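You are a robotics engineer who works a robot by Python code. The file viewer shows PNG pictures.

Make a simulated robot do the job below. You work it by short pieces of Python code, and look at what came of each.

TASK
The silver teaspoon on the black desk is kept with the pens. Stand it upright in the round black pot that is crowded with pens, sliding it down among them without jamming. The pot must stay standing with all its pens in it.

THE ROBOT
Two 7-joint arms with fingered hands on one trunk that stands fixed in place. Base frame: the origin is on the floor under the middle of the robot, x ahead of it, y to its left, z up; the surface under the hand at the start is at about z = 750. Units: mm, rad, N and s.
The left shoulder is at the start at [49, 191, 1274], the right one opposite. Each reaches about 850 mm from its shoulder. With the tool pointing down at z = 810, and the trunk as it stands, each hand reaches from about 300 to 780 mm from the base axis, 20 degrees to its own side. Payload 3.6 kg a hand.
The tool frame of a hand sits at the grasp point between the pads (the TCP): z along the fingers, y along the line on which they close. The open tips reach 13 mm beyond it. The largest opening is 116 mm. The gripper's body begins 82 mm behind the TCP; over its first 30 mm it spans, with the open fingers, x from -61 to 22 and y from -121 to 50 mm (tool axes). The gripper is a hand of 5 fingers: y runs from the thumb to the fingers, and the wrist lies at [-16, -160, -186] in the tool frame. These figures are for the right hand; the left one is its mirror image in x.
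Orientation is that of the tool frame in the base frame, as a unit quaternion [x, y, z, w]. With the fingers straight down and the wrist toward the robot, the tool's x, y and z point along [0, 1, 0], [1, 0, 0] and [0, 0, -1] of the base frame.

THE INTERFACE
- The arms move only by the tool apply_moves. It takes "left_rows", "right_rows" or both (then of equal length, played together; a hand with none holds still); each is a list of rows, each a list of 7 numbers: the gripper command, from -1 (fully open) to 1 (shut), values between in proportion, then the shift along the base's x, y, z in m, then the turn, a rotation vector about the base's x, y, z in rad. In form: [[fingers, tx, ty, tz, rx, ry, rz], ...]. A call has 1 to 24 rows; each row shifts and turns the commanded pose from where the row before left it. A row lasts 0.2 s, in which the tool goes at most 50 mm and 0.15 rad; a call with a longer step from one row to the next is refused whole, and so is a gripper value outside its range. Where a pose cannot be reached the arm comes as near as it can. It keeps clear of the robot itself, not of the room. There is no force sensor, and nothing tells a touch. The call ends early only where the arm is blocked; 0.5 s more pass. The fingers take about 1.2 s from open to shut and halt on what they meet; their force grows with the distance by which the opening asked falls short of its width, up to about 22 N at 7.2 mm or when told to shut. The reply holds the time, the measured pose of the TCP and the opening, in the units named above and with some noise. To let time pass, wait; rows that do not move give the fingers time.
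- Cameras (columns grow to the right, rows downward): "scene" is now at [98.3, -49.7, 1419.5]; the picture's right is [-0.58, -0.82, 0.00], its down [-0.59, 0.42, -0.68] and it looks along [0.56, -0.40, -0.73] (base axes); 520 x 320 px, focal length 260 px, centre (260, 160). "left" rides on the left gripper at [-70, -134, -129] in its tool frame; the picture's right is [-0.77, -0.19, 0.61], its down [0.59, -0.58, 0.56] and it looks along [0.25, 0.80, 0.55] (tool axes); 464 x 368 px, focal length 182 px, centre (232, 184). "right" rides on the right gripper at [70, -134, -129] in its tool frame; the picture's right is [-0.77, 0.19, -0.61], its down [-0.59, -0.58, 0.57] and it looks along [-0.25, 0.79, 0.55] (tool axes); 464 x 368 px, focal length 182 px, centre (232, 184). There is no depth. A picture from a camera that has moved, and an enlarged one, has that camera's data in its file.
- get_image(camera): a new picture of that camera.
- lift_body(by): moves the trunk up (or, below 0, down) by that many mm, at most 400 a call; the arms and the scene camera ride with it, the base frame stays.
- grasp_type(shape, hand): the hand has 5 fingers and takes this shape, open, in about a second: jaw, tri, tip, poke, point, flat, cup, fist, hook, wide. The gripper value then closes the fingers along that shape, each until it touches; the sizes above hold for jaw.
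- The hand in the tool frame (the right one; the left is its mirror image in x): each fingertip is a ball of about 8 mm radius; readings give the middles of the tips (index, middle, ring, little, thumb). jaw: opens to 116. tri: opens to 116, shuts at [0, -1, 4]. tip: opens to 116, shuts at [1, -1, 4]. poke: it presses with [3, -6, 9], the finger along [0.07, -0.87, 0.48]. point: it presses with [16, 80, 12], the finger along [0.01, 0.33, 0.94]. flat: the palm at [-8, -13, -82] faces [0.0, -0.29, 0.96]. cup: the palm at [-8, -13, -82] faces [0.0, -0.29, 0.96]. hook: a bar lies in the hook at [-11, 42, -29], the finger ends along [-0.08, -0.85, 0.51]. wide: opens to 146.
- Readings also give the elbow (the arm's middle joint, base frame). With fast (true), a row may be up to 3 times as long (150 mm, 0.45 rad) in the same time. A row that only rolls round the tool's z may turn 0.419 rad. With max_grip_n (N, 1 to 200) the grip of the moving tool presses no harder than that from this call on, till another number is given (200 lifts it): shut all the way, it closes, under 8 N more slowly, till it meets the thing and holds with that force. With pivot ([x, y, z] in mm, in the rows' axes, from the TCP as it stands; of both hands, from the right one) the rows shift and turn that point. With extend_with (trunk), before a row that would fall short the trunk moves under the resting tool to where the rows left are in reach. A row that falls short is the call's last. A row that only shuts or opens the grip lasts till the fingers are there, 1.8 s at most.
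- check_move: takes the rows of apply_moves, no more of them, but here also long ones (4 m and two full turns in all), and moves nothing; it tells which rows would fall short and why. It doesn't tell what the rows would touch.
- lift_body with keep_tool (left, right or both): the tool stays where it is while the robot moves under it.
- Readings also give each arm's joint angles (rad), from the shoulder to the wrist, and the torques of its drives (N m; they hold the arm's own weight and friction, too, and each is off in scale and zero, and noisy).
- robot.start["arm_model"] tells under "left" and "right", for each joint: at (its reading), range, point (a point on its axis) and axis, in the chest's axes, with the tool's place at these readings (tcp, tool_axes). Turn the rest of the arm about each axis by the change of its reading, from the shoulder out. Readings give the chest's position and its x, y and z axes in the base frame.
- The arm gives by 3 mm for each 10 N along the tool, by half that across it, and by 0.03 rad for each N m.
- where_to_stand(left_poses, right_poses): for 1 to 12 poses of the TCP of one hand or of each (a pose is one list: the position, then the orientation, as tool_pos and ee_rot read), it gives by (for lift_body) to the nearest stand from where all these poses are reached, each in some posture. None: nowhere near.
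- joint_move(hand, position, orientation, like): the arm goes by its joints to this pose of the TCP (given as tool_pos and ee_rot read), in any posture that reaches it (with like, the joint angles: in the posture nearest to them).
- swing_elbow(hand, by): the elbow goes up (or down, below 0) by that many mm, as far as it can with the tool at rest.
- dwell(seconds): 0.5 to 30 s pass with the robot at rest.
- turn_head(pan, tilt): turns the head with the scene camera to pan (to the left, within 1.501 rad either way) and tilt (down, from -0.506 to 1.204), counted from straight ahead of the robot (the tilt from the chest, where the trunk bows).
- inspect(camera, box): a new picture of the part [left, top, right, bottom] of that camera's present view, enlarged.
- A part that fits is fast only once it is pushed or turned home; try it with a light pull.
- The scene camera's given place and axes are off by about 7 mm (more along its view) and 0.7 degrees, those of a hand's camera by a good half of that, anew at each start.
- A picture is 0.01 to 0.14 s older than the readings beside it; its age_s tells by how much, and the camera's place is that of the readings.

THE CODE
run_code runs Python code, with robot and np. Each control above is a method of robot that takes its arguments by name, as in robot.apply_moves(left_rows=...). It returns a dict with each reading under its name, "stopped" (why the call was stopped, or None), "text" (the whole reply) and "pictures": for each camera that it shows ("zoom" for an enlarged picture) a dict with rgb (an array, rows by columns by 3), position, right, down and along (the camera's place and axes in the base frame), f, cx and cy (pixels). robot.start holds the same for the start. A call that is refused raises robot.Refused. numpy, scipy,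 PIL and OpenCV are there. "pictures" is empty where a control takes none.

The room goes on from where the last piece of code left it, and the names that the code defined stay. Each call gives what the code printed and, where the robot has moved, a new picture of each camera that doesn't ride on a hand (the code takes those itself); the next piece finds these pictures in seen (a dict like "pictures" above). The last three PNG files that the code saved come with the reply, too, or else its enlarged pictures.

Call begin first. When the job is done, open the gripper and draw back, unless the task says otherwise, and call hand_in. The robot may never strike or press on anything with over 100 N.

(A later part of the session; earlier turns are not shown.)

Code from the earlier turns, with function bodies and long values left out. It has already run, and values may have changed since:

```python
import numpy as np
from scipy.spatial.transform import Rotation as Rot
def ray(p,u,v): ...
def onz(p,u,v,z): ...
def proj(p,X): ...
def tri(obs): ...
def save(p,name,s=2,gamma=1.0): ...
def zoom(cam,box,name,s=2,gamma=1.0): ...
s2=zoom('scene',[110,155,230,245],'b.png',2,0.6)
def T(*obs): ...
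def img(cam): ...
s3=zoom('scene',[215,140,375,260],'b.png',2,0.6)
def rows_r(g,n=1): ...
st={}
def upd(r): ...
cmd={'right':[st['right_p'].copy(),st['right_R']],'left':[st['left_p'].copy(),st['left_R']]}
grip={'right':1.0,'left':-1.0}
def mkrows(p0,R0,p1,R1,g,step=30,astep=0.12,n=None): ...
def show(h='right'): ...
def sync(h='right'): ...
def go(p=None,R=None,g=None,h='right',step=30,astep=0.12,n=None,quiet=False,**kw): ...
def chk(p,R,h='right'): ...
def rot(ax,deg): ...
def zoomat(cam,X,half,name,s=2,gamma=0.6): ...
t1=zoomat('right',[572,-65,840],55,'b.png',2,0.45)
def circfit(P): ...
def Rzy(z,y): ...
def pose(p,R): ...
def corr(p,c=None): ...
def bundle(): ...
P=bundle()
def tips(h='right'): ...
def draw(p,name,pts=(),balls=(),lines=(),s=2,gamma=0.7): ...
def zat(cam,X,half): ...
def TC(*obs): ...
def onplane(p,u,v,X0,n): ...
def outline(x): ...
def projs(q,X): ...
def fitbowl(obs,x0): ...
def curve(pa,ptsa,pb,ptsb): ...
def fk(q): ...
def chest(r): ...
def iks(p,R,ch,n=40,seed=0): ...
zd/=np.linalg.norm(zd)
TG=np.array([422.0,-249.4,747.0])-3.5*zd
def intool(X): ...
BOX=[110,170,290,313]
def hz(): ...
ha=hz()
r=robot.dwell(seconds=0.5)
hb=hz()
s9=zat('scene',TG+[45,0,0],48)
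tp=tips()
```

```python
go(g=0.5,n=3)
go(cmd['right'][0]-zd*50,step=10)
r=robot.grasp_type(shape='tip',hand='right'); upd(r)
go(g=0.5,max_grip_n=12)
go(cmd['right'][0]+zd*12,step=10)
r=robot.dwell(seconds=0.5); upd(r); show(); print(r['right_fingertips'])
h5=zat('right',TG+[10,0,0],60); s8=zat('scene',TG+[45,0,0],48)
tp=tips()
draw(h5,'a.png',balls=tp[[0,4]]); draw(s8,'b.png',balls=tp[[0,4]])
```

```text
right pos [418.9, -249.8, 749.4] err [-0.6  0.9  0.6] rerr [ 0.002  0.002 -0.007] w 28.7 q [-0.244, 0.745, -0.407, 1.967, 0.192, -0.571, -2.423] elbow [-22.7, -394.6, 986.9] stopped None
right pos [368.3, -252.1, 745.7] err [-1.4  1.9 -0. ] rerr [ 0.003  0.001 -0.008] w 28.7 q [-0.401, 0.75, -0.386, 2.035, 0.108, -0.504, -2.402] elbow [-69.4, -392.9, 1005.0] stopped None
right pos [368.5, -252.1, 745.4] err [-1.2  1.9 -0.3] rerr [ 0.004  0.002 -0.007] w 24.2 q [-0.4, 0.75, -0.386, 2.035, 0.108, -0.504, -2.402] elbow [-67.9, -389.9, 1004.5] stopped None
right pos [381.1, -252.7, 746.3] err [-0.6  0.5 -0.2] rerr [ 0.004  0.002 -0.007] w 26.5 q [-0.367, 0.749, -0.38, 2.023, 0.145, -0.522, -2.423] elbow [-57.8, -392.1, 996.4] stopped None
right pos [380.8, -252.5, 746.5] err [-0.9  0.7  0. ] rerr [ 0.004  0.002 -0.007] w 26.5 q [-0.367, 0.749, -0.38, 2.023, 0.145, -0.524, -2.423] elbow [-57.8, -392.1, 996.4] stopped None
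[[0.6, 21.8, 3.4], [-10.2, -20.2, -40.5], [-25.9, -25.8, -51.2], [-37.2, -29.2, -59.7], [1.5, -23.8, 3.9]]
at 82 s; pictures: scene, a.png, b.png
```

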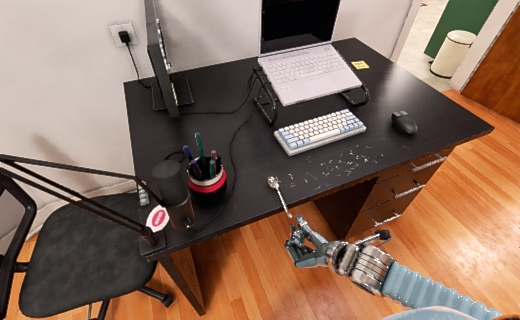

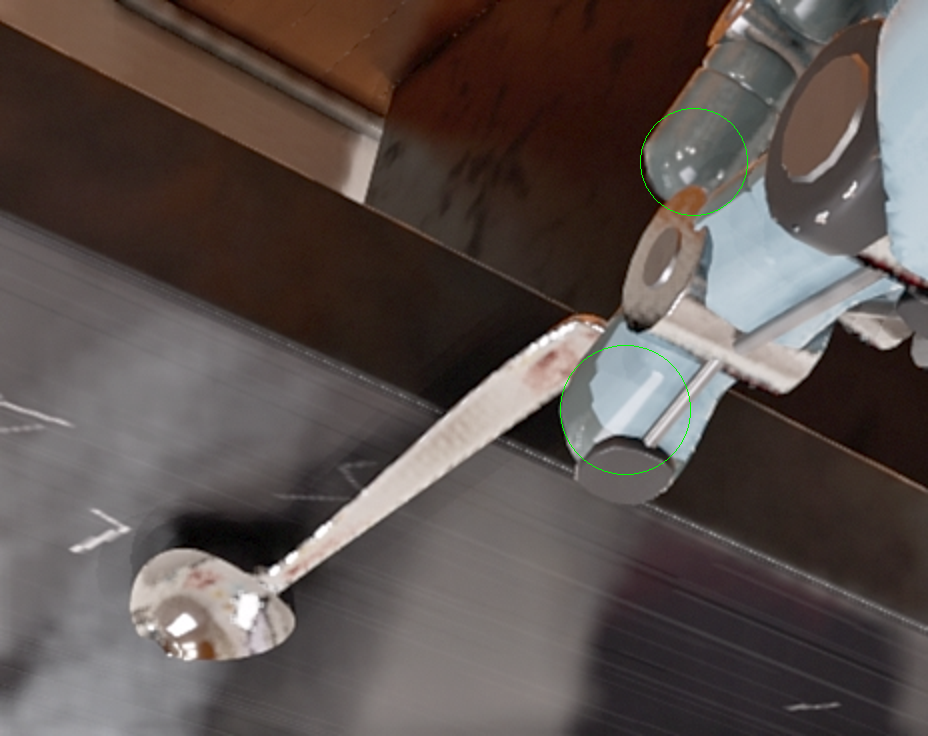

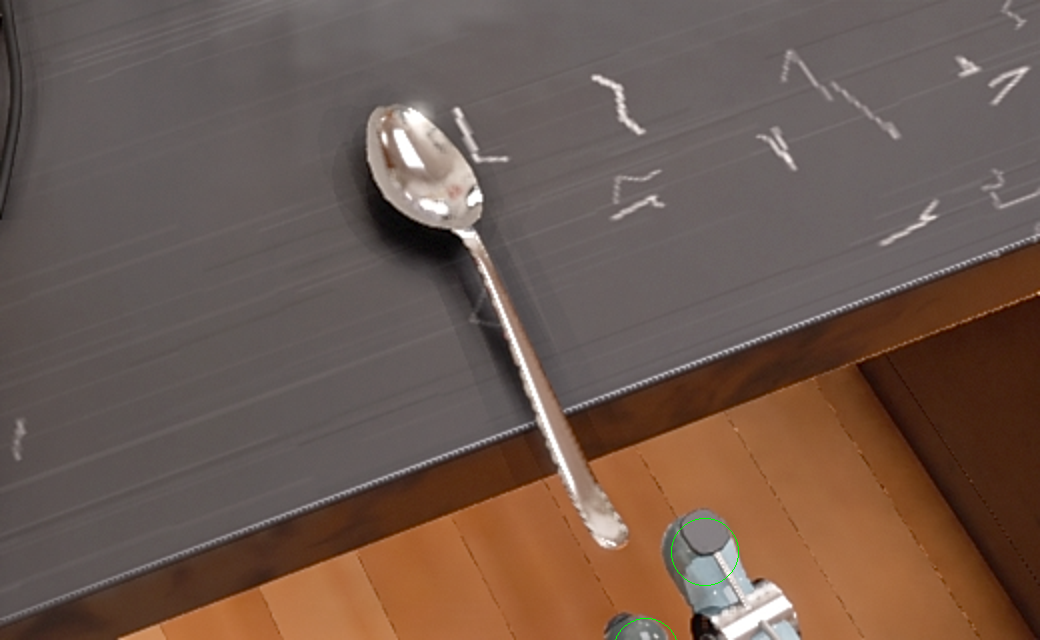

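```python
cl=np.array([(615,546),(600,516),(580,482),(563,447),(548,412),(525,362),(500,310),(480,262),(467,235)],float)
C=curve(h5,[(590,326),(555,364),(510,402),(470,432),(420,473),(370,512),(320,552)],s8,cl)
print(C); print(intool(C))
print([onz(corr(s8),u/2,v/2,z).round(1) for (u,v),z in zip(cl[:5],[748,747.5,748,749.5,751.5])])
print([onz(corr(h5),u/2,v/2,z).round(1) for (u,v),z in zip([(590,326),(555,364),(510,402),(470,432)],[748,747.5,749,751])])
```

```text
[[ 407.215 -248.541  743.964]
 [ 416.121 -247.882  746.558]
 [ 427.916 -247.369  748.38 ]
 [ 438.014 -247.559  750.009]
 [ 450.768 -247.945  752.938]
 [ 464.786 -248.077  755.371]
 [ 479.427 -248.251  758.166]]
[[-1.587  4.494 26.403]
 [-2.131  2.5   35.47 ]
 [-2.186  1.366 47.362]
 [-1.631  0.202 57.511]
 [-0.957 -2.148 70.371]
 [-0.348 -3.904 84.478]
 [ 0.273 -5.995 99.224]]
[array([ 403.6, -247. ,  748. ]), array([ 412.7, -247.6,  747.5]), array([ 423. , -247.2,  748. ]), array([ 432.9, -247.2,  749.5]), array([ 442.6, -247.6,  751.5])]
[array([ 401.6, -252.5,  748. ]), array([ 414.7, -248.8,  747.5]), array([ 426.9, -248. ,  749. ]), array([ 436.3, -248.6,  751. ])]
at 82 s; pictures: none, as the robot has not moved
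```

```python
zd=np.array([1,0.015,0.06]); zd/=np.linalg.norm(zd)
Rp=Rzy(zd,[0,np.sin(np.radians(11)),-np.cos(np.radians(11))])
TG=np.array([423.0,-247.7,747.3])-Rp.apply([1.2,-0.5,4]); print(TG)
def settle(target,h='right',tol=0.7,it=3):
    for i in range(it):
        r=robot.dwell(seconds=0.5); upd(r)
        err=np.array(target)-st[h+'_p']
        if np.linalg.norm(err)<tol: break
        go(cmd[h][0]+0.8*err,quiet=True,h=h)
    print('at',st[h+'_p'],'off',np.round(st[h+'_p']-target,1))
go(TG-35*zd+[0,-1,-0.7],Rp)
go(TG+[0,-1,-0.7],step=8)
settle(TG)
go(g=0.72)
settle(TG)
print(st['r']['right_fingertips'],intool(C))
hb=hz(); s9=zat('scene',TG+[25,0,0],44)
tp=tips()
draw(hb,'a.png',balls=tp[[0,4]],pts=C); draw(s9,'b.png',balls=tp[[0,4]],pts=C)
```

```text
[ 419.004 -246.486  746.799]
right pos [384.9, -246.4, 745.6] err [0.8 1.6 1.6] rerr [ 0.005  0.002 -0.003] w 26.5 q [-0.365, 0.675, -0.37, 2.025, 0.089, -0.572, -2.409] elbow [-62.7, -375.6, 984.6] stopped None
right pos [417.6, -246.7, 746.8] err [-1.4  0.8  0.7] rerr [ 0.005  0.002 -0.003] w 26.5 q [-0.257, 0.688, -0.393, 1.972, 0.131, -0.607, -2.396] elbow [-33.6, -380.7, 979.7] stopped None
at [ 418.8 -246.4  746.2] off [-0.2  0.1 -0.6]
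right pos [418.7, -246.4, 746.2] err [-2.1  0.7  0.4] rerr [ 0.005  0.002 -0.003] w 16.2 q [-0.248, 0.688, -0.394, 1.965, 0.134, -0.609, -2.396] elbow [-28.7, -380.5, 977.9] stopped None
at [ 418.7 -246.3  746.3] off [-0.3  0.2 -0.5]
[[0.1, 17.1, 4.4], [-9.3, -20.7, -41.3], [-25.9, -25.8, -51.2], [-37.2, -29.2, -59.7], [0.4, -16.8, 3.9]] [[  2.395   1.214 -11.627]
 [  1.443  -0.705  -2.577]
 [  0.849  -1.739   9.309]
 [  0.945  -2.816  19.482]
 [  1.037  -5.057  32.38 ]
 [  1.007  -6.693  46.514]
 [  0.961  -8.658  61.29 ]]
at 88 s; pictures: scene, a.png, b.png
```

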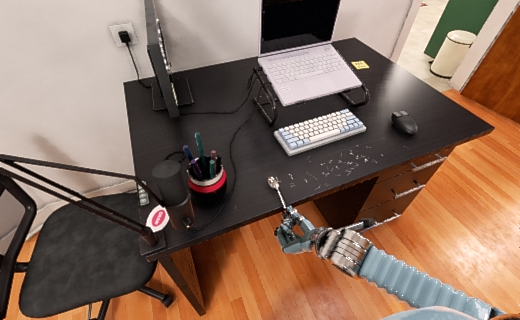

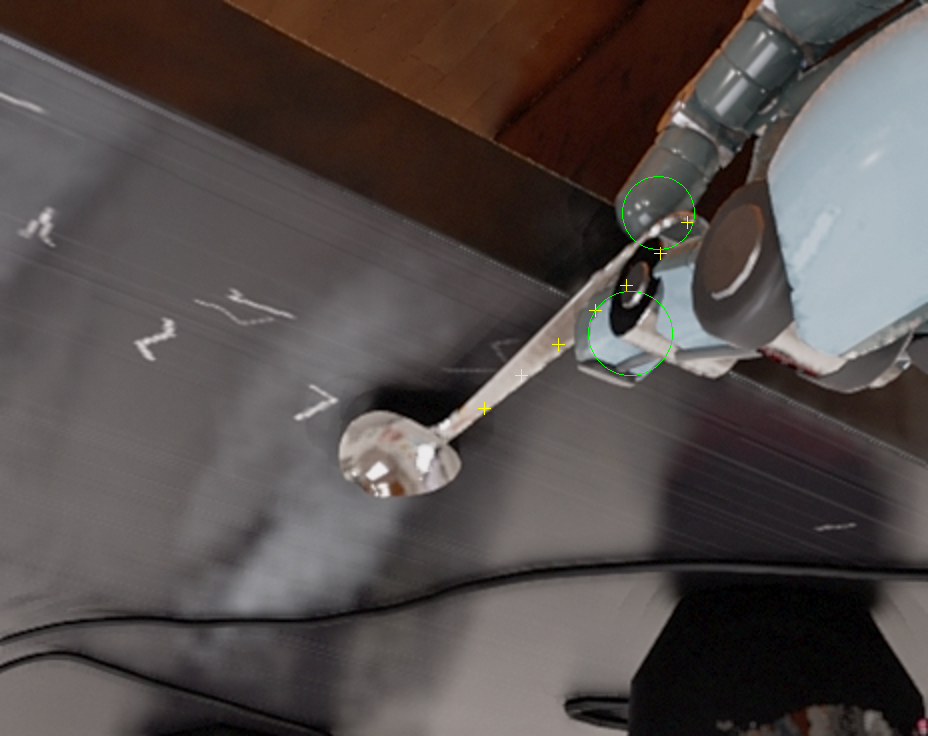

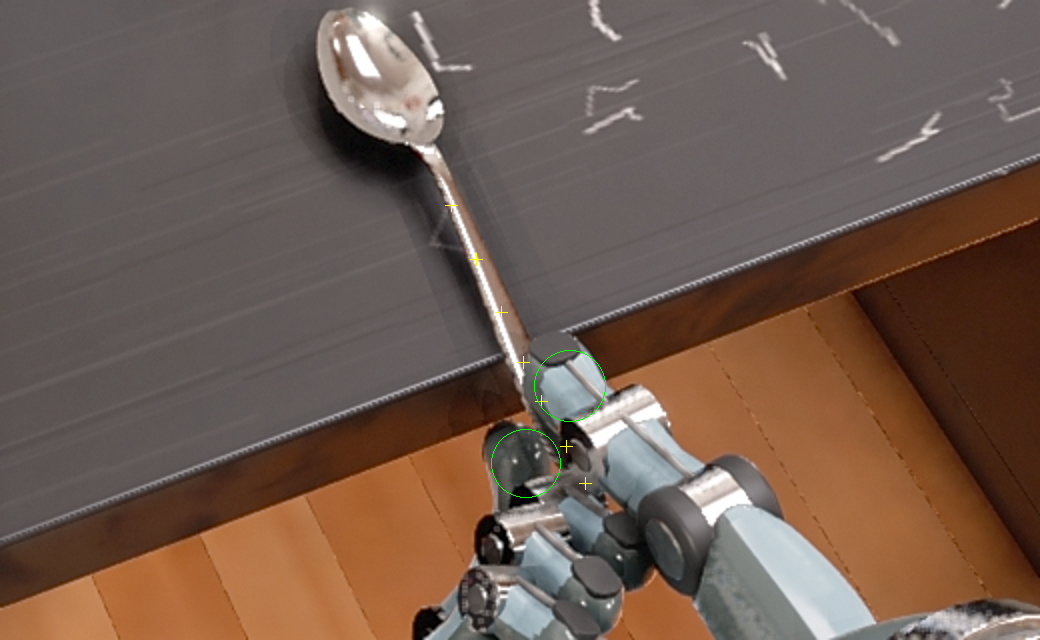

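```python
go(g=0.85,n=2)
go(g=1.0,max_grip_n=12)
for i in range(3):
    r=robot.dwell(seconds=0.8); upd(r); print(r['right_width'],r['right_fingertips'])
ha=hz(); s9=zat('scene',TG+[45,0,0],48)
tp=tips()
draw(ha,'a.png',balls=tp[[0,4]],pts=C); draw(s9,'b.png',balls=tp[[0,4]],pts=C)
```

```text
right pos [418.7, -246.3, 746.2] err [-2.1  0.8  0.4] rerr [ 0.005  0.002 -0.003] w 10.1 q [-0.248, 0.688, -0.394, 1.965, 0.134, -0.609, -2.396] elbow [-28.7, -380.5, 977.9] stopped None
right pos [418.8, -246.3, 746.3] err [-2.   0.8  0.5] rerr [ 0.004  0.    -0.001] w 0.1 q [-0.248, 0.688, -0.394, 1.965, 0.134, -0.607, -2.396] elbow [-28.7, -380.5, 977.9] stopped None
0.1 [[1.8, 3.7, 4.4], [-9.8, -17.3, -43.1], [-26.8, -27.1, -61.3], [-36.6, -28.2, -68.7], [2.5, -9.5, 4.2]]
0.1 [[1.8, 3.7, 4.4], [-9.8, -17.3, -43.1], [-26.2, -25.4, -65.2], [-38.1, -27.6, -72.5], [2.3, -9.7, 3.2]]
0.1 [[1.8, 3.7, 4.4], [-9.8, -17.3, -43.1], [-26.2, -25.4, -65.2], [-38.1, -27.6, -72.5], [2.3, -9.7, 3.2]]
at 94 s; pictures: scene, a.png, b.png
```

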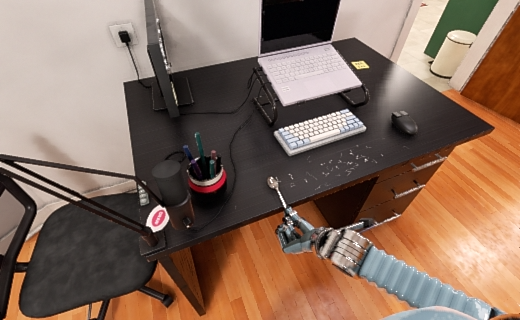

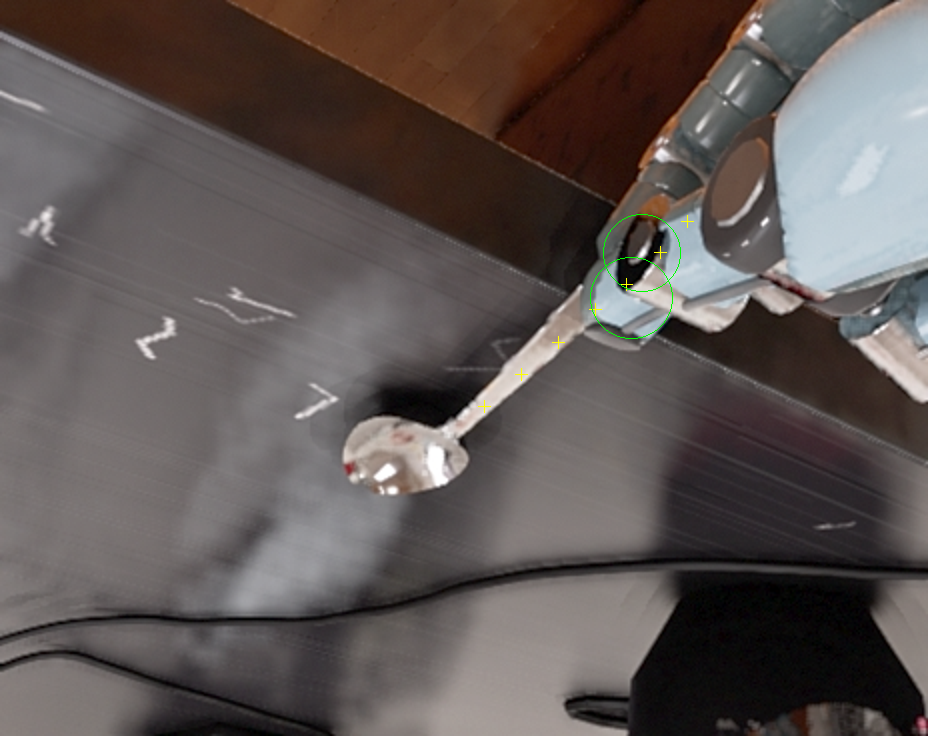

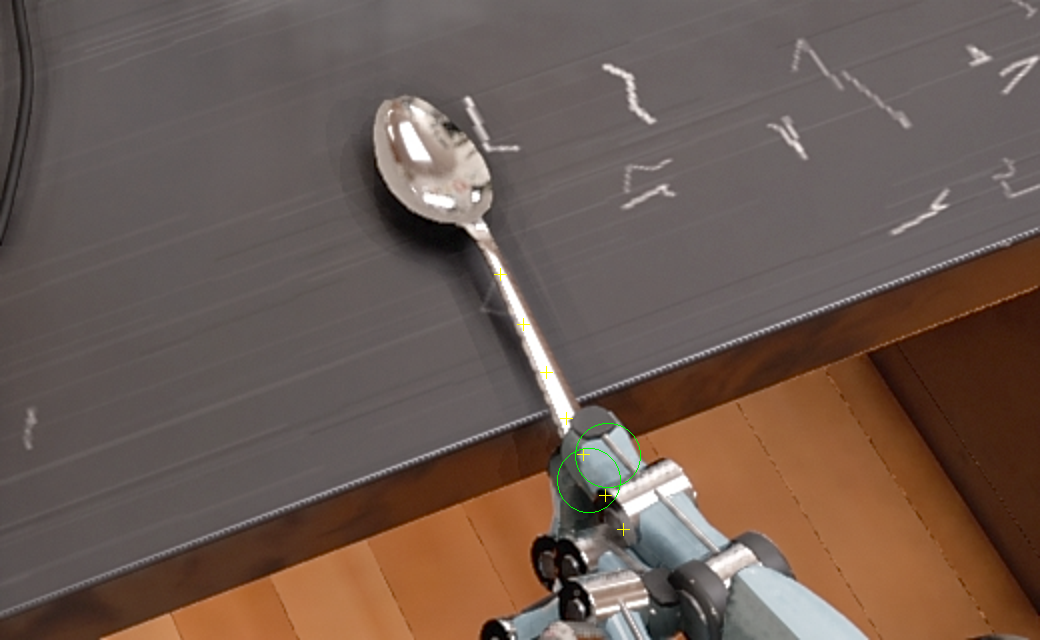

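```python
go(cmd['right'][0]+[0,0,10],step=3)
r=robot.dwell(seconds=1.0); upd(r); show(); print(r['right_fingertips'])
hb=hz(); s9=zat('scene',TG+[55,0,10],48)
draw(hb,'b.png'); draw(s9,'c.png')
```

```text
right pos [420.1, -246.1, 755.6] err [-0.7  1.  -0.2] rerr [0.003 0.003 0.001] w 0.1 q [-0.257, 0.684, -0.375, 2.0, 0.154, -0.639, -2.419] elbow [-29.8, -380.4, 975.8] stopped None
right pos [420.2, -246.3, 755.3] err [-0.6  0.8 -0.5] rerr [ 0.004  0.002 -0.002] w 0.1 q [-0.257, 0.684, -0.375, 1.998, 0.154, -0.637, -2.419] elbow [-29.8, -380.4, 975.8] stopped None
[[1.8, 3.7, 4.4], [-10.2, -16.8, -44.1], [-26.2, -25.4, -65.2], [-38.1, -27.6, -72.5], [1.5, -9.1, 3.5]]
at 96 s; pictures: scene, b.png, c.png
```

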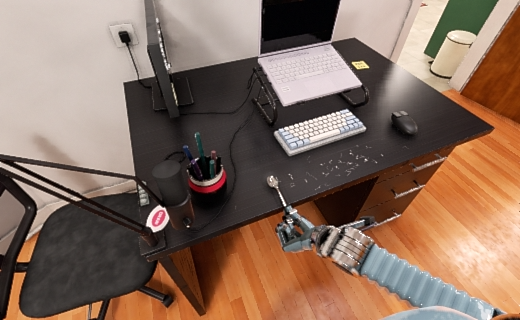

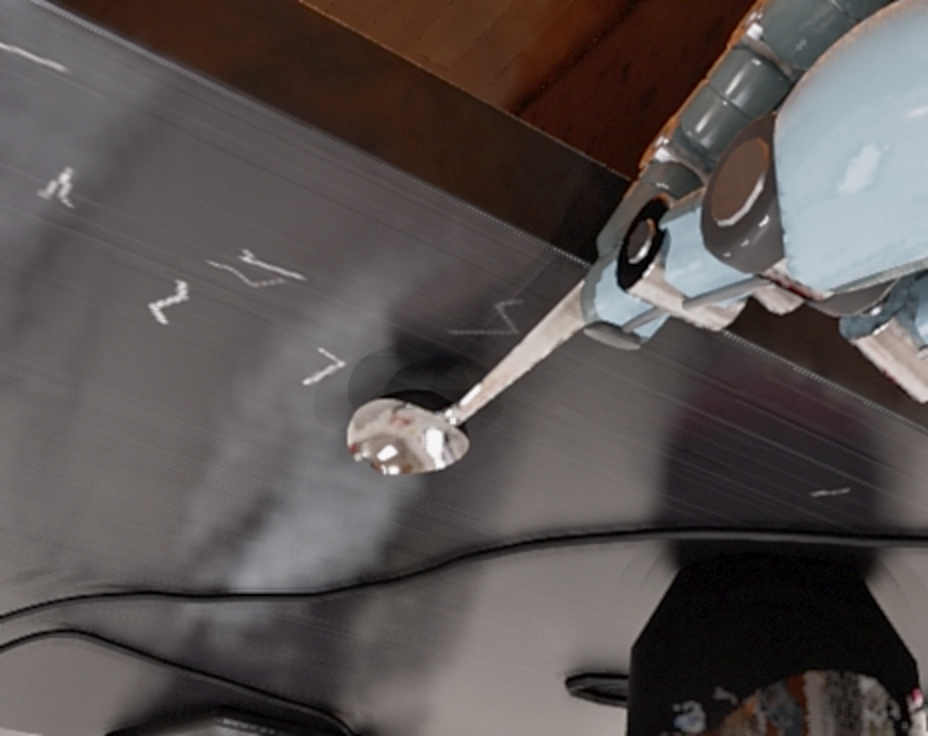

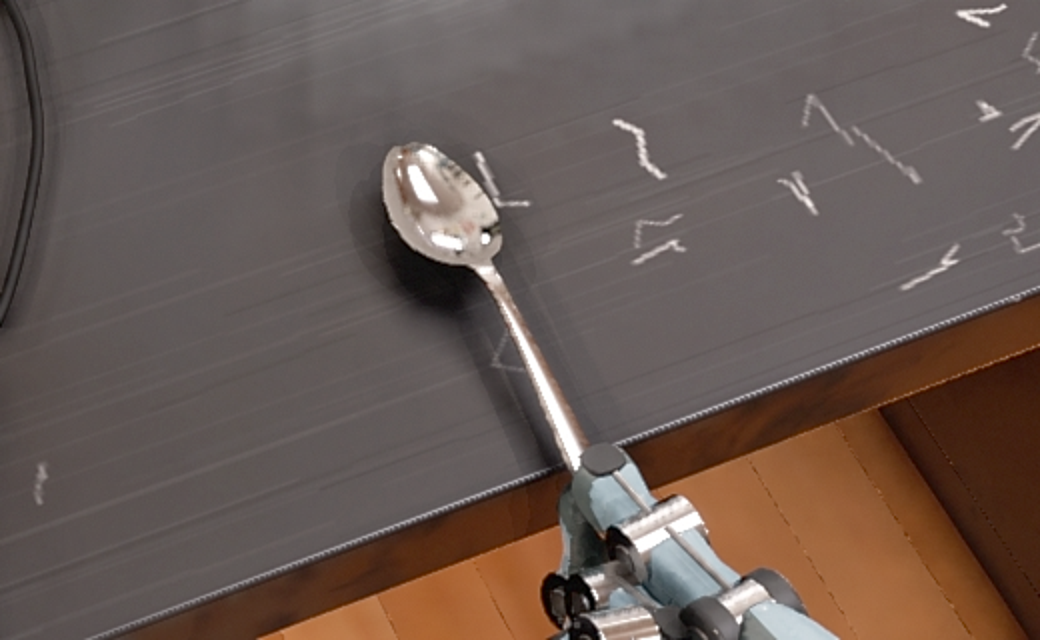

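```python
go(cmd['right'][0]+[0,0,12],step=4)
r=robot.dwell(seconds=0.5); upd(r); print(r['right_fingertips'])
hb=hz(); draw(hb,'a.png')
def goarc(tip1,R1,off,n=None,astep=0.08,step=15,g=None,check=False):
    p0,Ra=cmd['right']; tip0=p0+Ra.apply(off); rv=(R1*Ra.inv()).as_rotvec()
    if n is None: n=int(max(1,np.ceil(np.linalg.norm(rv)/astep),np.ceil(np.linalg.norm(tip1-tip0)/step)))
    rows=[];pp=p0
    for i in range(1,n+1):
        R=Rot.from_rotvec(rv*i/n)*Ra; p=tip0+(np.array(tip1)-tip0)*i/n-R.apply(off)
        rows.append([float(grip['right'])]+list(map(float,(p-pp)/1000))+list(map(float,rv/n))); pp=p
    if check:
        print(robot.check_move(right_rows=rows)['text']); return
    for i in range(0,n,24):
        r=robot.apply_moves(right_rows=rows[i:i+24]); upd(r)
        if r['stopped']: print('STOPPED',r['stopped']); sync(); show(); return False
    cmd['right']=[pp,R1]; show(); return True
OFF=np.array([0,0,128.])
def Raz(a): return Rzy([0,0,-1],[np.cos(np.radians(a)),np.sin(np.radians(a)),0])
tip0=cmd['right'][0]+cmd['right'][1].apply(OFF); print(tip0)
goarc(np.array([545,-245,785.]),Raz(70),OFF,n=24,check=True)
Rm=Rot.from_rotvec((Raz(70)*Rp.inv()).as_rotvec()*0.4)*Rp
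goarc(np.array([546,-245,785.]),Rm,OFF)
print(st['r']['right_fingertips'])
hb=hz(); draw(hb,'b.png')
```

```text
right pos [420.1, -246.2, 768.1] err [-0.7  0.9  0.3] rerr [ 0.004  0.005 -0.004] w 0.1 q [-0.262, 0.705, -0.367, 2.044, 0.166, -0.672, -2.409] elbow [-30.3, -386.7, 983.8] stopped None
[[1.8, 3.7, 4.4], [-10.2, -16.8, -44.1], [-26.2, -25.4, -65.2], [-38.1, -27.6, -72.5], [1.5, -9.1, 3.5]]
[ 548.53  -245.217  775.443]
every row is in reach
right fingertips at the last pose, as now bent (base frame): [[544.0, -239.0, 910.0], [548.0, -263.0, 958.0], [560.0, -276.0, 978.0], [571.0, -282.0, 985.0], [539.0, -251.0, 911.0]]
right pos [443.9, -197.2, 848.7] err [-0.7  2.   0.4] rerr [ 0.003  0.001 -0.008] w 0.1 q [0.101, 0.496, -0.124, 2.201, 0.63, -1.536, -1.852] elbow [86.0, -337.0, 941.2] stopped None
[[1.8, 3.7, 4.4], [-10.2, -16.8, -44.1], [-26.2, -25.4, -65.2], [-38.1, -27.6, -72.5], [1.1, -9.7, 2.4]]
at 100 s; pictures: scene, a.png, b.png
```

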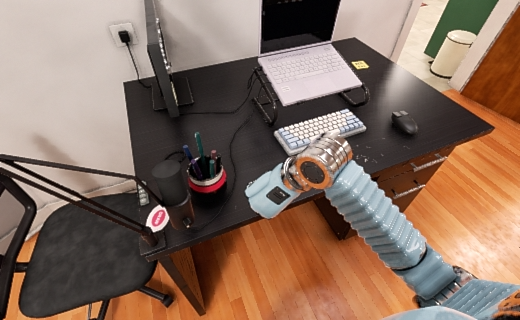

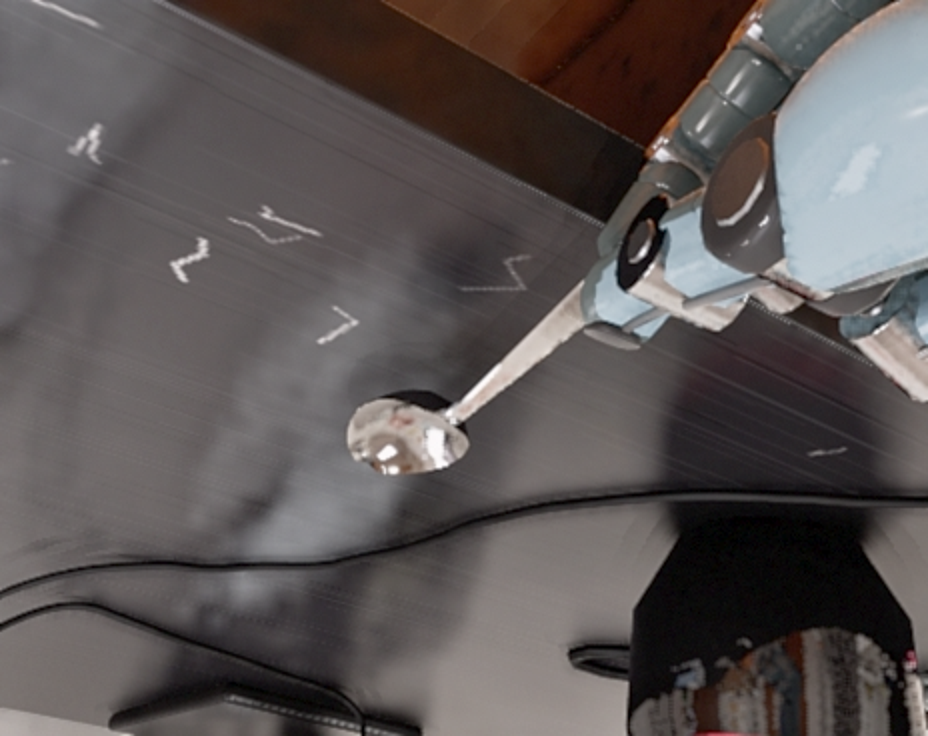

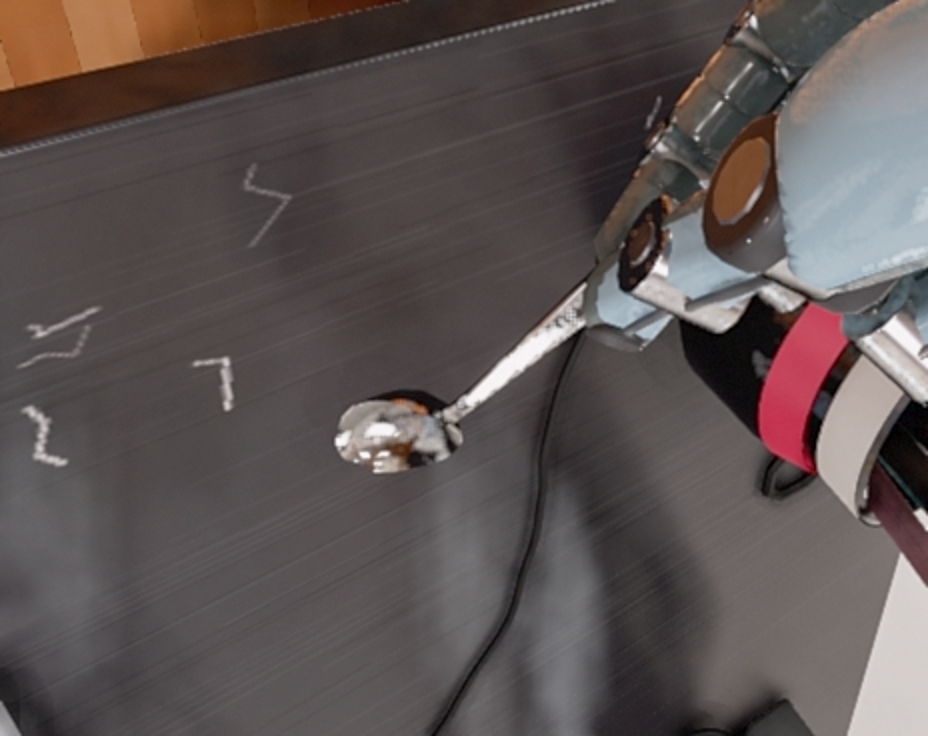

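```python
goarc(np.array([545,-245,790.]),Raz(70),OFF)
r=robot.dwell(seconds=0.7); upd(r); print(r['right_fingertips'])
hb=hz(); draw(hb,'a.png')
s10=zat('scene',[545,-245,880],75); draw(s10,'b.png')
s11=zat('scene',[555,-160,880],110); draw(s11,'c.png')
```

```text
right pos [543.9, -243.1, 919.6] err [-1.1  1.9  1.6] rerr [0.003 0.006 0.003] w 0.1 q [0.623, 0.559, 0.243, 1.314, 1.239, -1.724, -1.147] elbow [239.0, -342.8, 1016.3] stopped None
[[1.8, 3.7, 4.4], [-8.5, -17.1, -44.4], [-26.2, -25.4, -65.2], [-38.1, -27.6, -72.5], [2.0, -9.4, 3.0]]
at 105 s; pictures: scene, a.png, b.png, c.png
```

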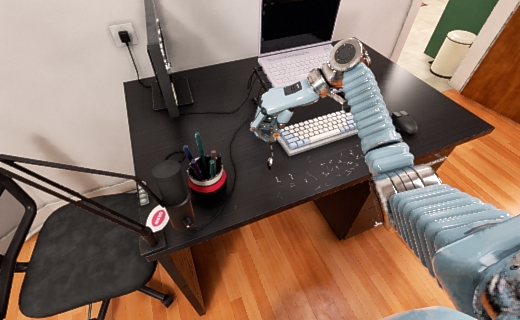

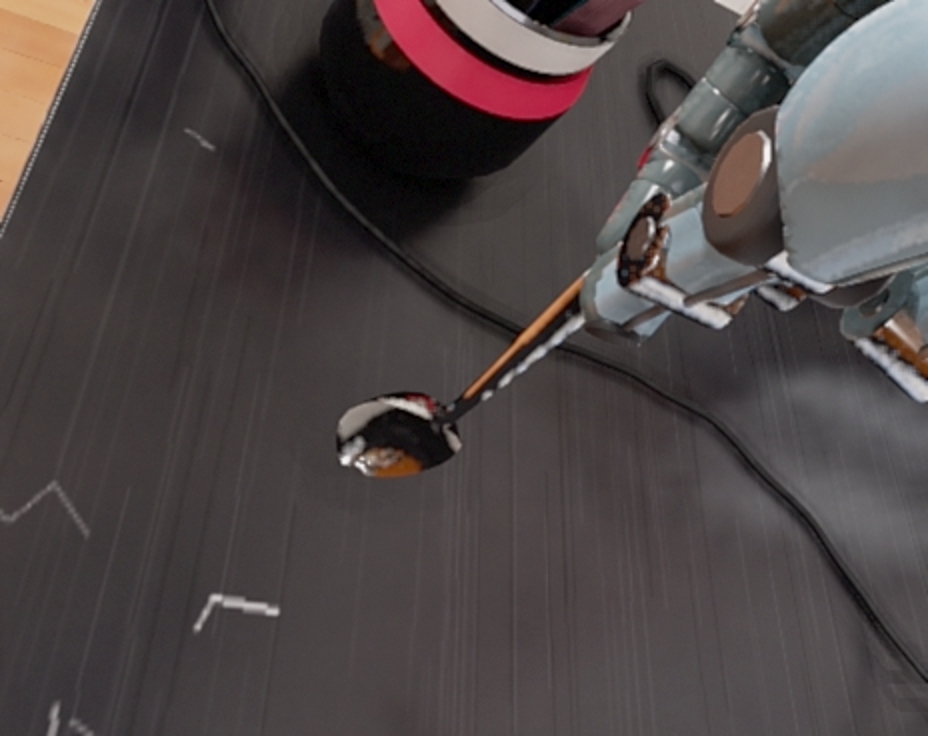

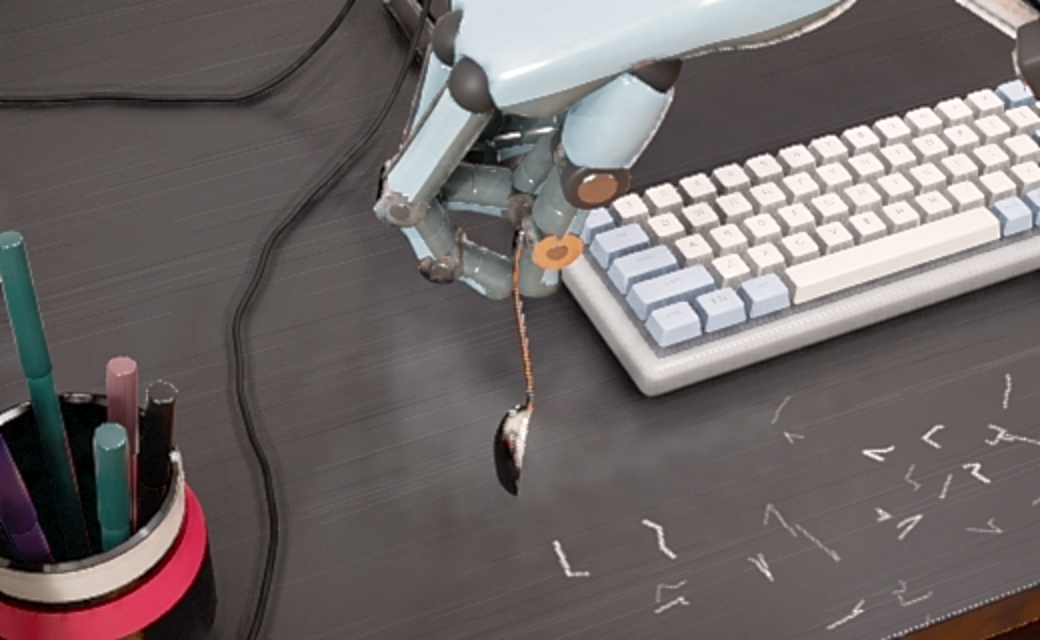

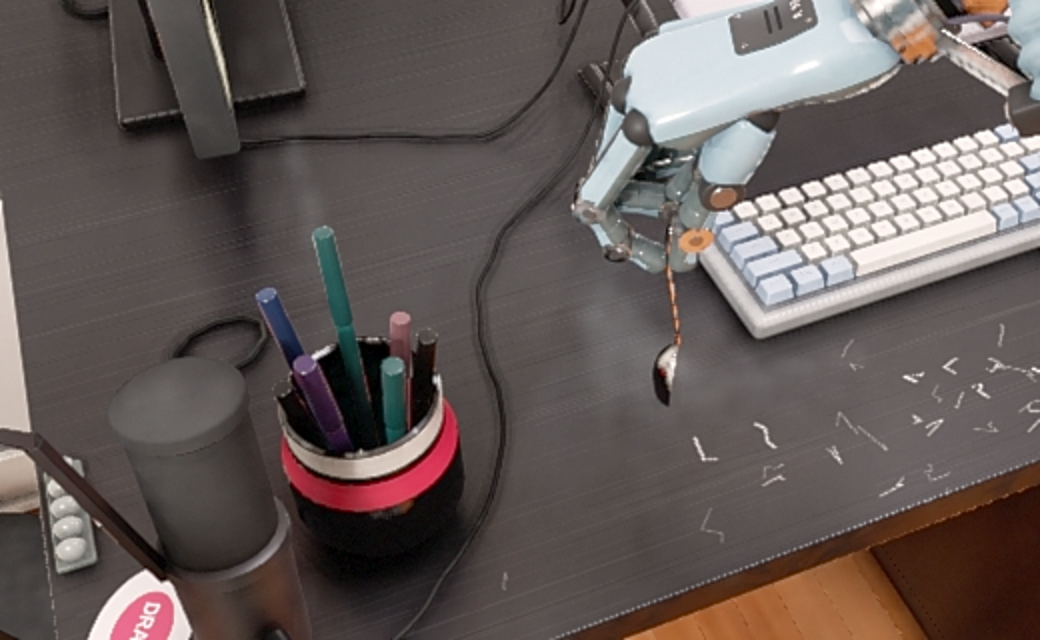

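```python
Xt,e1=TC((hb,349,463),(s10,516,494)); Xn,e2=TC((hb,447,415),(s10,529,407))
print(Xt,e1,intool(Xt)); print(Xn,e2,intool(Xn))
xa=st['right_R'].apply([1,0,0])
for nm,uv,xx in [('PIP',(400,208),14),('DIP',(440,268),11),('MCP',(470,85),12),('thIP',(558,252),11),('thMCP',(598,187),14),('end',(519,232),1.5),('midDIP',(519,208),-1)]:
    print(nm,intool(onplane(s10,*uv,st['right_p']+xa*xx,xa)).round(0))
for nm,uv in [('green',(323,233)),('blue',(266,296)),('purple',(304,363)),('teal',(393,365)),('pink',(400,319)),('black1',(427,335)),('black2',(283,389))]:
    print(nm,np.round(proj(corr(s11),P[nm])*2-uv,1))
print('mic',TC((s11,180,400),(s2,182,390),(s3,302,222)))
```

```text
[ 535.5 -245.   799.1] [array([ 0.6, -0.2]), array([0.3, 0.3])] [  6.691  -4.518 120.33 ]
[ 537.9 -249.6  847.4] [array([0.1, 0. ]), array([0.1, 0.1])] [ 3.064 -8.065 72.018]
PIP [ 14.  41. -41.]
DIP [ 11.  27. -11.]
MCP [ 12.  18. -90.]
thIP [ 11. -14. -16.]
thMCP [ 14. -26. -48.]
end [  2.  -1. -18.]
midDIP [ -1.  -1. -27.]
green [-0.4  0.3]
blue [ 0.1 -1.2]
purple [ 0.4 -0.2]
teal [-0.5  0.6]
pink [ 0.2 -0.2]
black1 [-0.1  0.5]
black2 [-0.7 -1. ]
mic (array([506.9,  10. , 951.3]), [array([-0.6,  0.2]), array([ 0.7, -0.1]), array([ 0.2, -0.2])])
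at 105 s; pictures: none, as the robot has not moved
```

```python
feet_px=dict(blue=(472,365),green=(535,372),pink=(560,427),black1=(528,487),teal=(460,505),purple=(410,470),black2=(415,405))
FEET={k:onz(corr(t1),u/2,v/2,757) for k,(u,v) in feet_px.items()}
print(circfit(list(FEET.values())))
PC=np.array([564.5,-71.8])
def seg(a,b,n=12): return np.linspace(np.array(a,float),np.array(b,float),n)
HAND=[((2,4,4),(2,27,-11),8),((2,27,-11),(4,41,-41),9),((4,41,-41),(8,18,-90),10),
((2,-9,3),(2,-14,-16),10),((2,-14,-16),(3,-26,-48),12),((3,-26,-48),(0,-55,-85),16),
((-9,-17,-44),(-10,0,-27),8),((-10,0,-27),(-10,34,-45),9),((-10,34,-45),(-10,20,-92),10),
((-26,-25,-65),(-27,-10,-42),8),((-27,-10,-42),(-29,22,-48),9),((-29,22,-48),(-29,15,-92),10),
((-38,-27,-72),(-41,-16,-52),8),((-41,-16,-52),(-46,10,-55),9),((-46,10,-55),(-48,8,-92),10),
((70,-134,-129),(70,-150,-150),30)]
TIP=np.array([6.5,-3.0,120.5])
ax=np.array([5.0,-2.0,139]); ax/=np.linalg.norm(ax)
Rfix=Rot.from_rotvec(np.cross(ax,[0,0,1]))   # turns the spoon axis onto tool z
def Rins(a): return Raz(a)*Rfix
OBST={k:(seg(FEET[k],P[k],30),5.5) for k in FEET}; OBST['mic']=(seg([507,10,800],[507,10,925],20),30)
def clear(a,ztip):
    R=Rins(a); p=np.r_[PC,ztip]-R.apply(TIP); best=(1e9,)
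    for i,(u,v,rr) in enumerate(HAND):
        X=p+R.apply(seg(u,v))
        for k,(S,r2) in OBST.items():
            d=np.linalg.norm(X[:,None]-S[None],axis=2).min()-rr-r2
            if d<best[0]: best=(round(d,1),i,k)
    return best
for a in range(0,150,10): print(a,[clear(a,z) for z in (757,765,775)])
```

```text
(array([565.669, -71.159]), np.float64(16.151977138191675))
0 [(np.float64(-7.1), 2, 'green'), (np.float64(-6.4), 2, 'green'), (np.float64(-4.6), 2, 'green')]
10 [(np.float64(-5.1), 8, 'green'), (np.float64(-3.6), 8, 'green'), (np.float64(-0.4), 8, 'green')]
20 [(np.float64(-3.7), 8, 'green'), (np.float64(-2.3), 8, 'green'), (np.float64(0.7), 8, 'green')]
30 [(np.float64(-5.9), 2, 'blue'), (np.float64(-3.0), 1, 'blue'), (np.float64(0.2), 1, 'blue')]
40 [(np.float64(-10.8), 2, 'blue'), (np.float64(-6.8), 1, 'blue'), (np.float64(-2.6), 1, 'blue')]
50 [(np.float64(-7.4), 2, 'blue'), (np.float64(-5.0), 1, 'blue'), (np.float64(-1.9), 1, 'blue')]
60 [(np.float64(-5.2), 14, 'green'), (np.float64(-1.1), 14, 'green'), (np.float64(1.9), 1, 'blue')]
70 [(np.float64(-12.5), 14, 'green'), (np.float64(-5.0), 14, 'green'), (np.float64(4.9), 14, 'green')]
80 [(np.float64(-11.2), 13, 'green'), (np.float64(-4.6), 13, 'green'), (np.float64(5.1), 13, 'green')]
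90 [(np.float64(-10.2), 13, 'green'), (np.float64(-5.1), 13, 'green'), (np.float64(4.3), 13, 'green')]
100 [(np.float64(-10.0), 13, 'green'), (np.float64(-6.0), 13, 'green'), (np.float64(3.2), 13, 'green')]
110 [(np.float64(-9.0), 13, 'green'), (np.float64(-5.9), 13, 'green'), (np.float64(3.1), 13, 'green')]
120 [(np.float64(-3.5), 12, 'green'), (np.float64(-0.5), 13, 'green'), (np.float64(3.8), 2, 'purple')]
130 [(np.float64(-4.7), 2, 'purple'), (np.float64(-4.1), 2, 'purple'), (np.float64(-3.1), 2, 'purple')]
140 [(np.float64(-10.6), 2, 'purple'), (np.float64(-10.0), 2, 'purple'), (np.float64(-8.4), 2, 'purple')]
at 105 s; pictures: none, as the robot has not moved
```

```python
PC=np.array([565.0,-71.5])
def Rlean(a,lx,ly):
    d=np.array([np.tan(np.radians(lx)),np.tan(np.radians(ly)),1]); d/=np.linalg.norm(d)
    c=np.cross([0,0,1],d); 
    return Rot.from_rotvec(c)*Rins(a)
def clear2(R,tip):
    p=np.array(tip)-R.apply(TIP); best=(1e9,)
    for i,(u,v,rr) in enumerate(HAND):
        X=p+R.apply(seg(u,v))
        for k,(S,r2) in OBST.items():
            d=np.linalg.norm(X[:,None]-S[None],axis=2).min()-rr-r2
            if d<best[0]: best=(round(float(d),1),i,k)
    return best
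out=[]
for a in range(20,125,10):
    for lx in (-8,-6,-4,-2,0,2,4):
        for ly in (-10,-8,-6,-4,-2,0,2,4):
            out.append((clear2(Rlean(a,lx,ly),np.r_[PC,758]),a,lx,ly))
out.sort(key=lambda o:-o[0][0])
for o in out[:15]: print(o)
```

```text
((1.1, 1, 'black2'), 100, -4, 0)
((0.9, 10, 'blue'), 120, -2, 4)
((0.8, 4, 'black1'), 80, -6, -2)
((0.6, 11, 'green'), 60, -2, -2)
((0.6, 1, 'black2'), 90, -6, 0)
((0.6, 1, 'black2'), 110, -4, 4)
((0.5, 14, 'green'), 70, -4, -2)
((0.5, 4, 'black1'), 100, -4, -2)
((0.4, 2, 'purple'), 100, -6, 2)
((0.4, 2, 'purple'), 110, -6, 4)
((0.2, 1, 'black2'), 100, -6, 4)
((0.2, 2, 'purple'), 110, -4, 2)
((-0.1, 2, 'purple'), 120, -2, 2)
((-0.4, 4, 'black1'), 50, -2, -4)
((-0.4, 4, 'black1'), 90, -6, -2)
at 105 s; pictures: none, as the robot has not moved
```

```python
RI=Rlean(90,-3,0)
print([clear2(RI,np.r_[PC,z]) for z in (758,762,766,770,775)])
pa=np.array([560,-235,935])-RI.apply(TIP); pb=np.r_[PC,935]-RI.apply(TIP); pc=np.r_[PC,758]-RI.apply(TIP)
p0,Ra=cmd['right']
rows=mkrows(p0,Ra,pa,RI,1,n=8)+mkrows(pa,RI,pb,RI,1,n=8)+mkrows(pb,RI,pc,RI,1,n=8)
c=robot.check_move(right_rows=rows); print(c['text'])
if 'every row' in c['text']:
    go(pa,RI,step=15,astep=0.06)
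    go(pb,RI,step=15)
    settle(pb)
    print(st['r']['right_fingertips'])
    hb=hz(); draw(hb,'a.png',pts=[st['right_p']+st['right_R'].apply(TIP)])
    s10=zat('scene',[565,-72,900],75); draw(s10,'b.png',pts=[st['right_p']+st['right_R'].apply(TIP)],lines=[[np.r_[PC,935],np.r_[PC,757]]])
```

```text
[(-2.1, 1, 'black2'), (0.5, 13, 'green'), (2.8, 13, 'green'), (5.7, 13, 'green'), (9.7, 13, 'green')]
every row is in reach
right fingertips at the last pose, as now bent (base frame): [[559.0, -65.0, 876.0], [566.0, -87.0, 924.0], [581.0, -95.0, 946.0], [592.0, -97.0, 954.0], [559.0, -78.0, 876.0]]
right pos [555.2, -233.6, 1054.8] err [-0.6  0.1 -0.8] rerr [ 0.004  0.004 -0.   ] w 0.1 q [0.951, 0.826, -0.082, 1.131, 1.663, -1.82, -1.265] elbow [291.1, -378.2, 1124.7] stopped None
right pos [559.6, -69.5, 1056.2] err [-1.2  0.7  0.6] rerr [ 0.002  0.004 -0.   ] w 0.1 q [1.004, 0.593, -0.213, 1.363, 1.534, -1.635, -0.955] elbow [319.5, -312.1, 1104.2] stopped None
at [ 560.8  -70.9 1056.3] off [-0.  -0.7  0.7]
[[1.8, 3.7, 4.4], [-8.5, -17.1, -44.4], [-26.2, -25.4, -65.2], [-38.1, -27.6, -72.5], [0.6, -9.4, 2.6]]
at 113 s; pictures: scene, a.png, b.png
```

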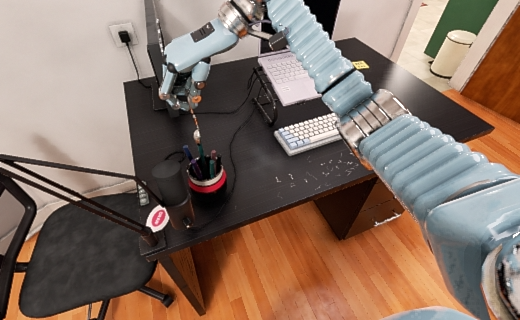

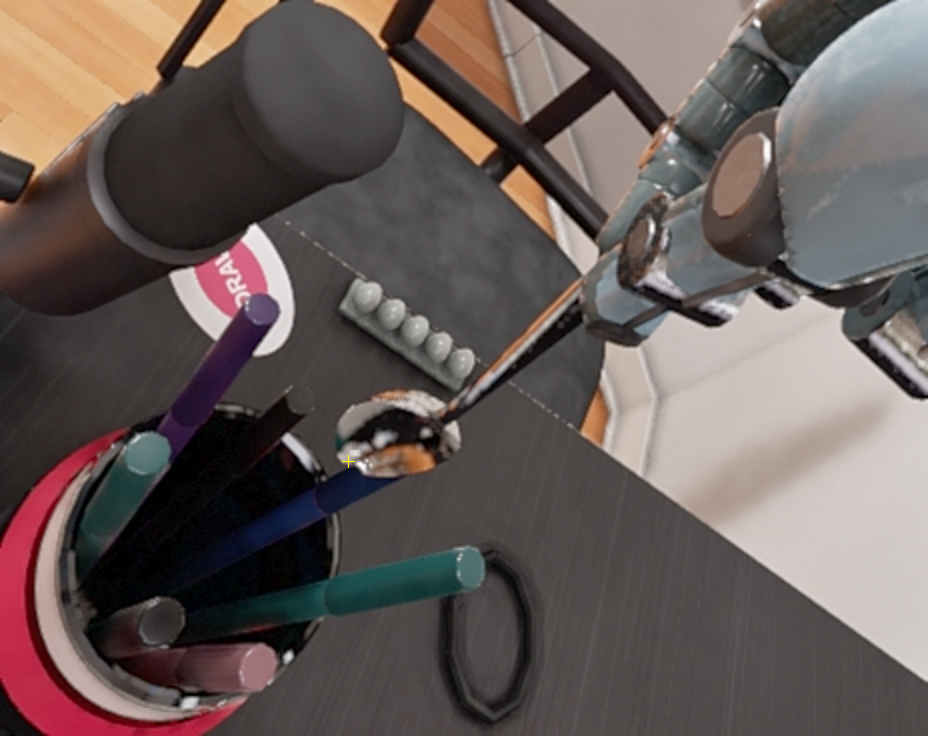

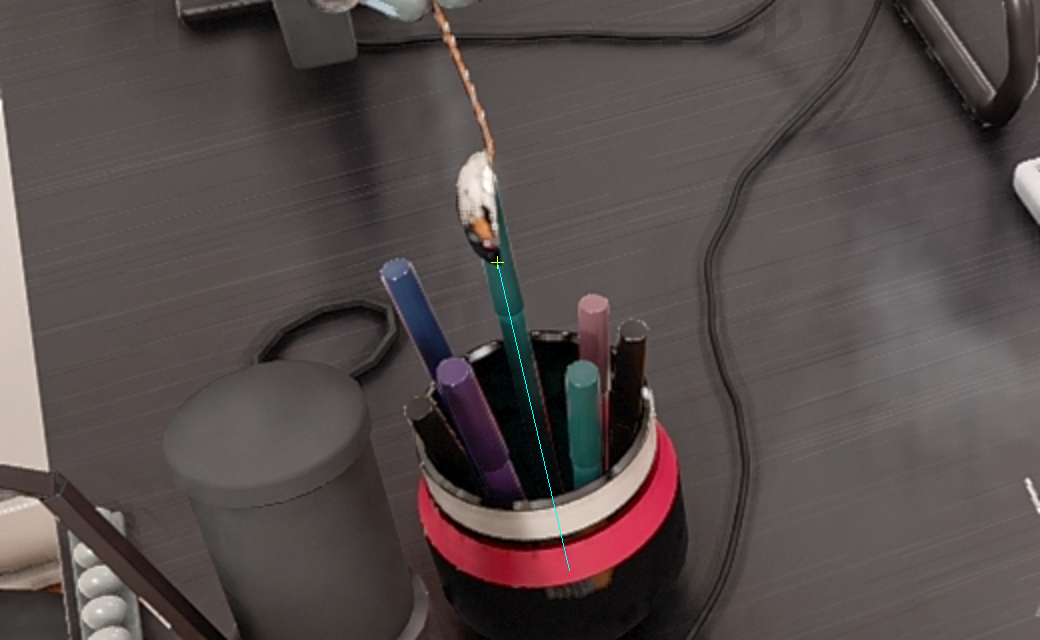

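```python
for nm,uv in [('green',(469,568)),('purple',(261,309)),('teal',(147,452)),('pink',(257,667)),('black1',(161,620)),('black2',(299,400))]:
    print(nm,np.round(onz(corr(hb),uv[0]/2,uv[1]/2,P[nm][2])-P[nm],1))
def tipto(z,step=8,dxy=(0,0)):
    p=np.r_[PC+dxy,z]-RI.apply(TIP); go(cmd['right'][0]+(p-st['right_p']),step=step); settle(p,it=2); print(st['r']['right_fingertips'])
def look(z0=870):
    global hb,s10
    tipw=st['right_p']+st['right_R'].apply(TIP)
    hb=hz(); draw(hb,'a.png',pts=[tipw],gamma=0.5)
    s10=zat('scene',[565,-72,z0],60); draw(s10,'b.png',pts=[tipw]+[P[k] for k in FEET],gamma=0.55)
tipto(825,step=10)
look()
```

```text
green [-1.  -0.9  0. ]
purple [-1.3 -1.3  0. ]
teal [-1.3 -0.6  0. ]
pink [-1.3 -0.7  0. ]
black1 [-1.4 -1.   0. ]
black2 [-1.7 -0.   0. ]
right pos [562.7, -71.2, 946.7] err [0.9 0.6 1.6] rerr [ 0.004  0.004 -0.   ] w 0.1 q [0.853, 0.534, -0.258, 1.278, 1.466, -1.515, -1.159] elbow [295.0, -305.9, 1052.3] stopped None
at [560.2 -69.6 947.6] off [-0.6  0.6  2. ]
[[3.0, 3.5, 4.5], [-10.2, -17.4, -43.4], [-26.2, -25.4, -65.2], [-38.1, -27.6, -72.5], [2.5, -9.0, 2.9]]
at 118 s; pictures: scene, a.png, b.png
```

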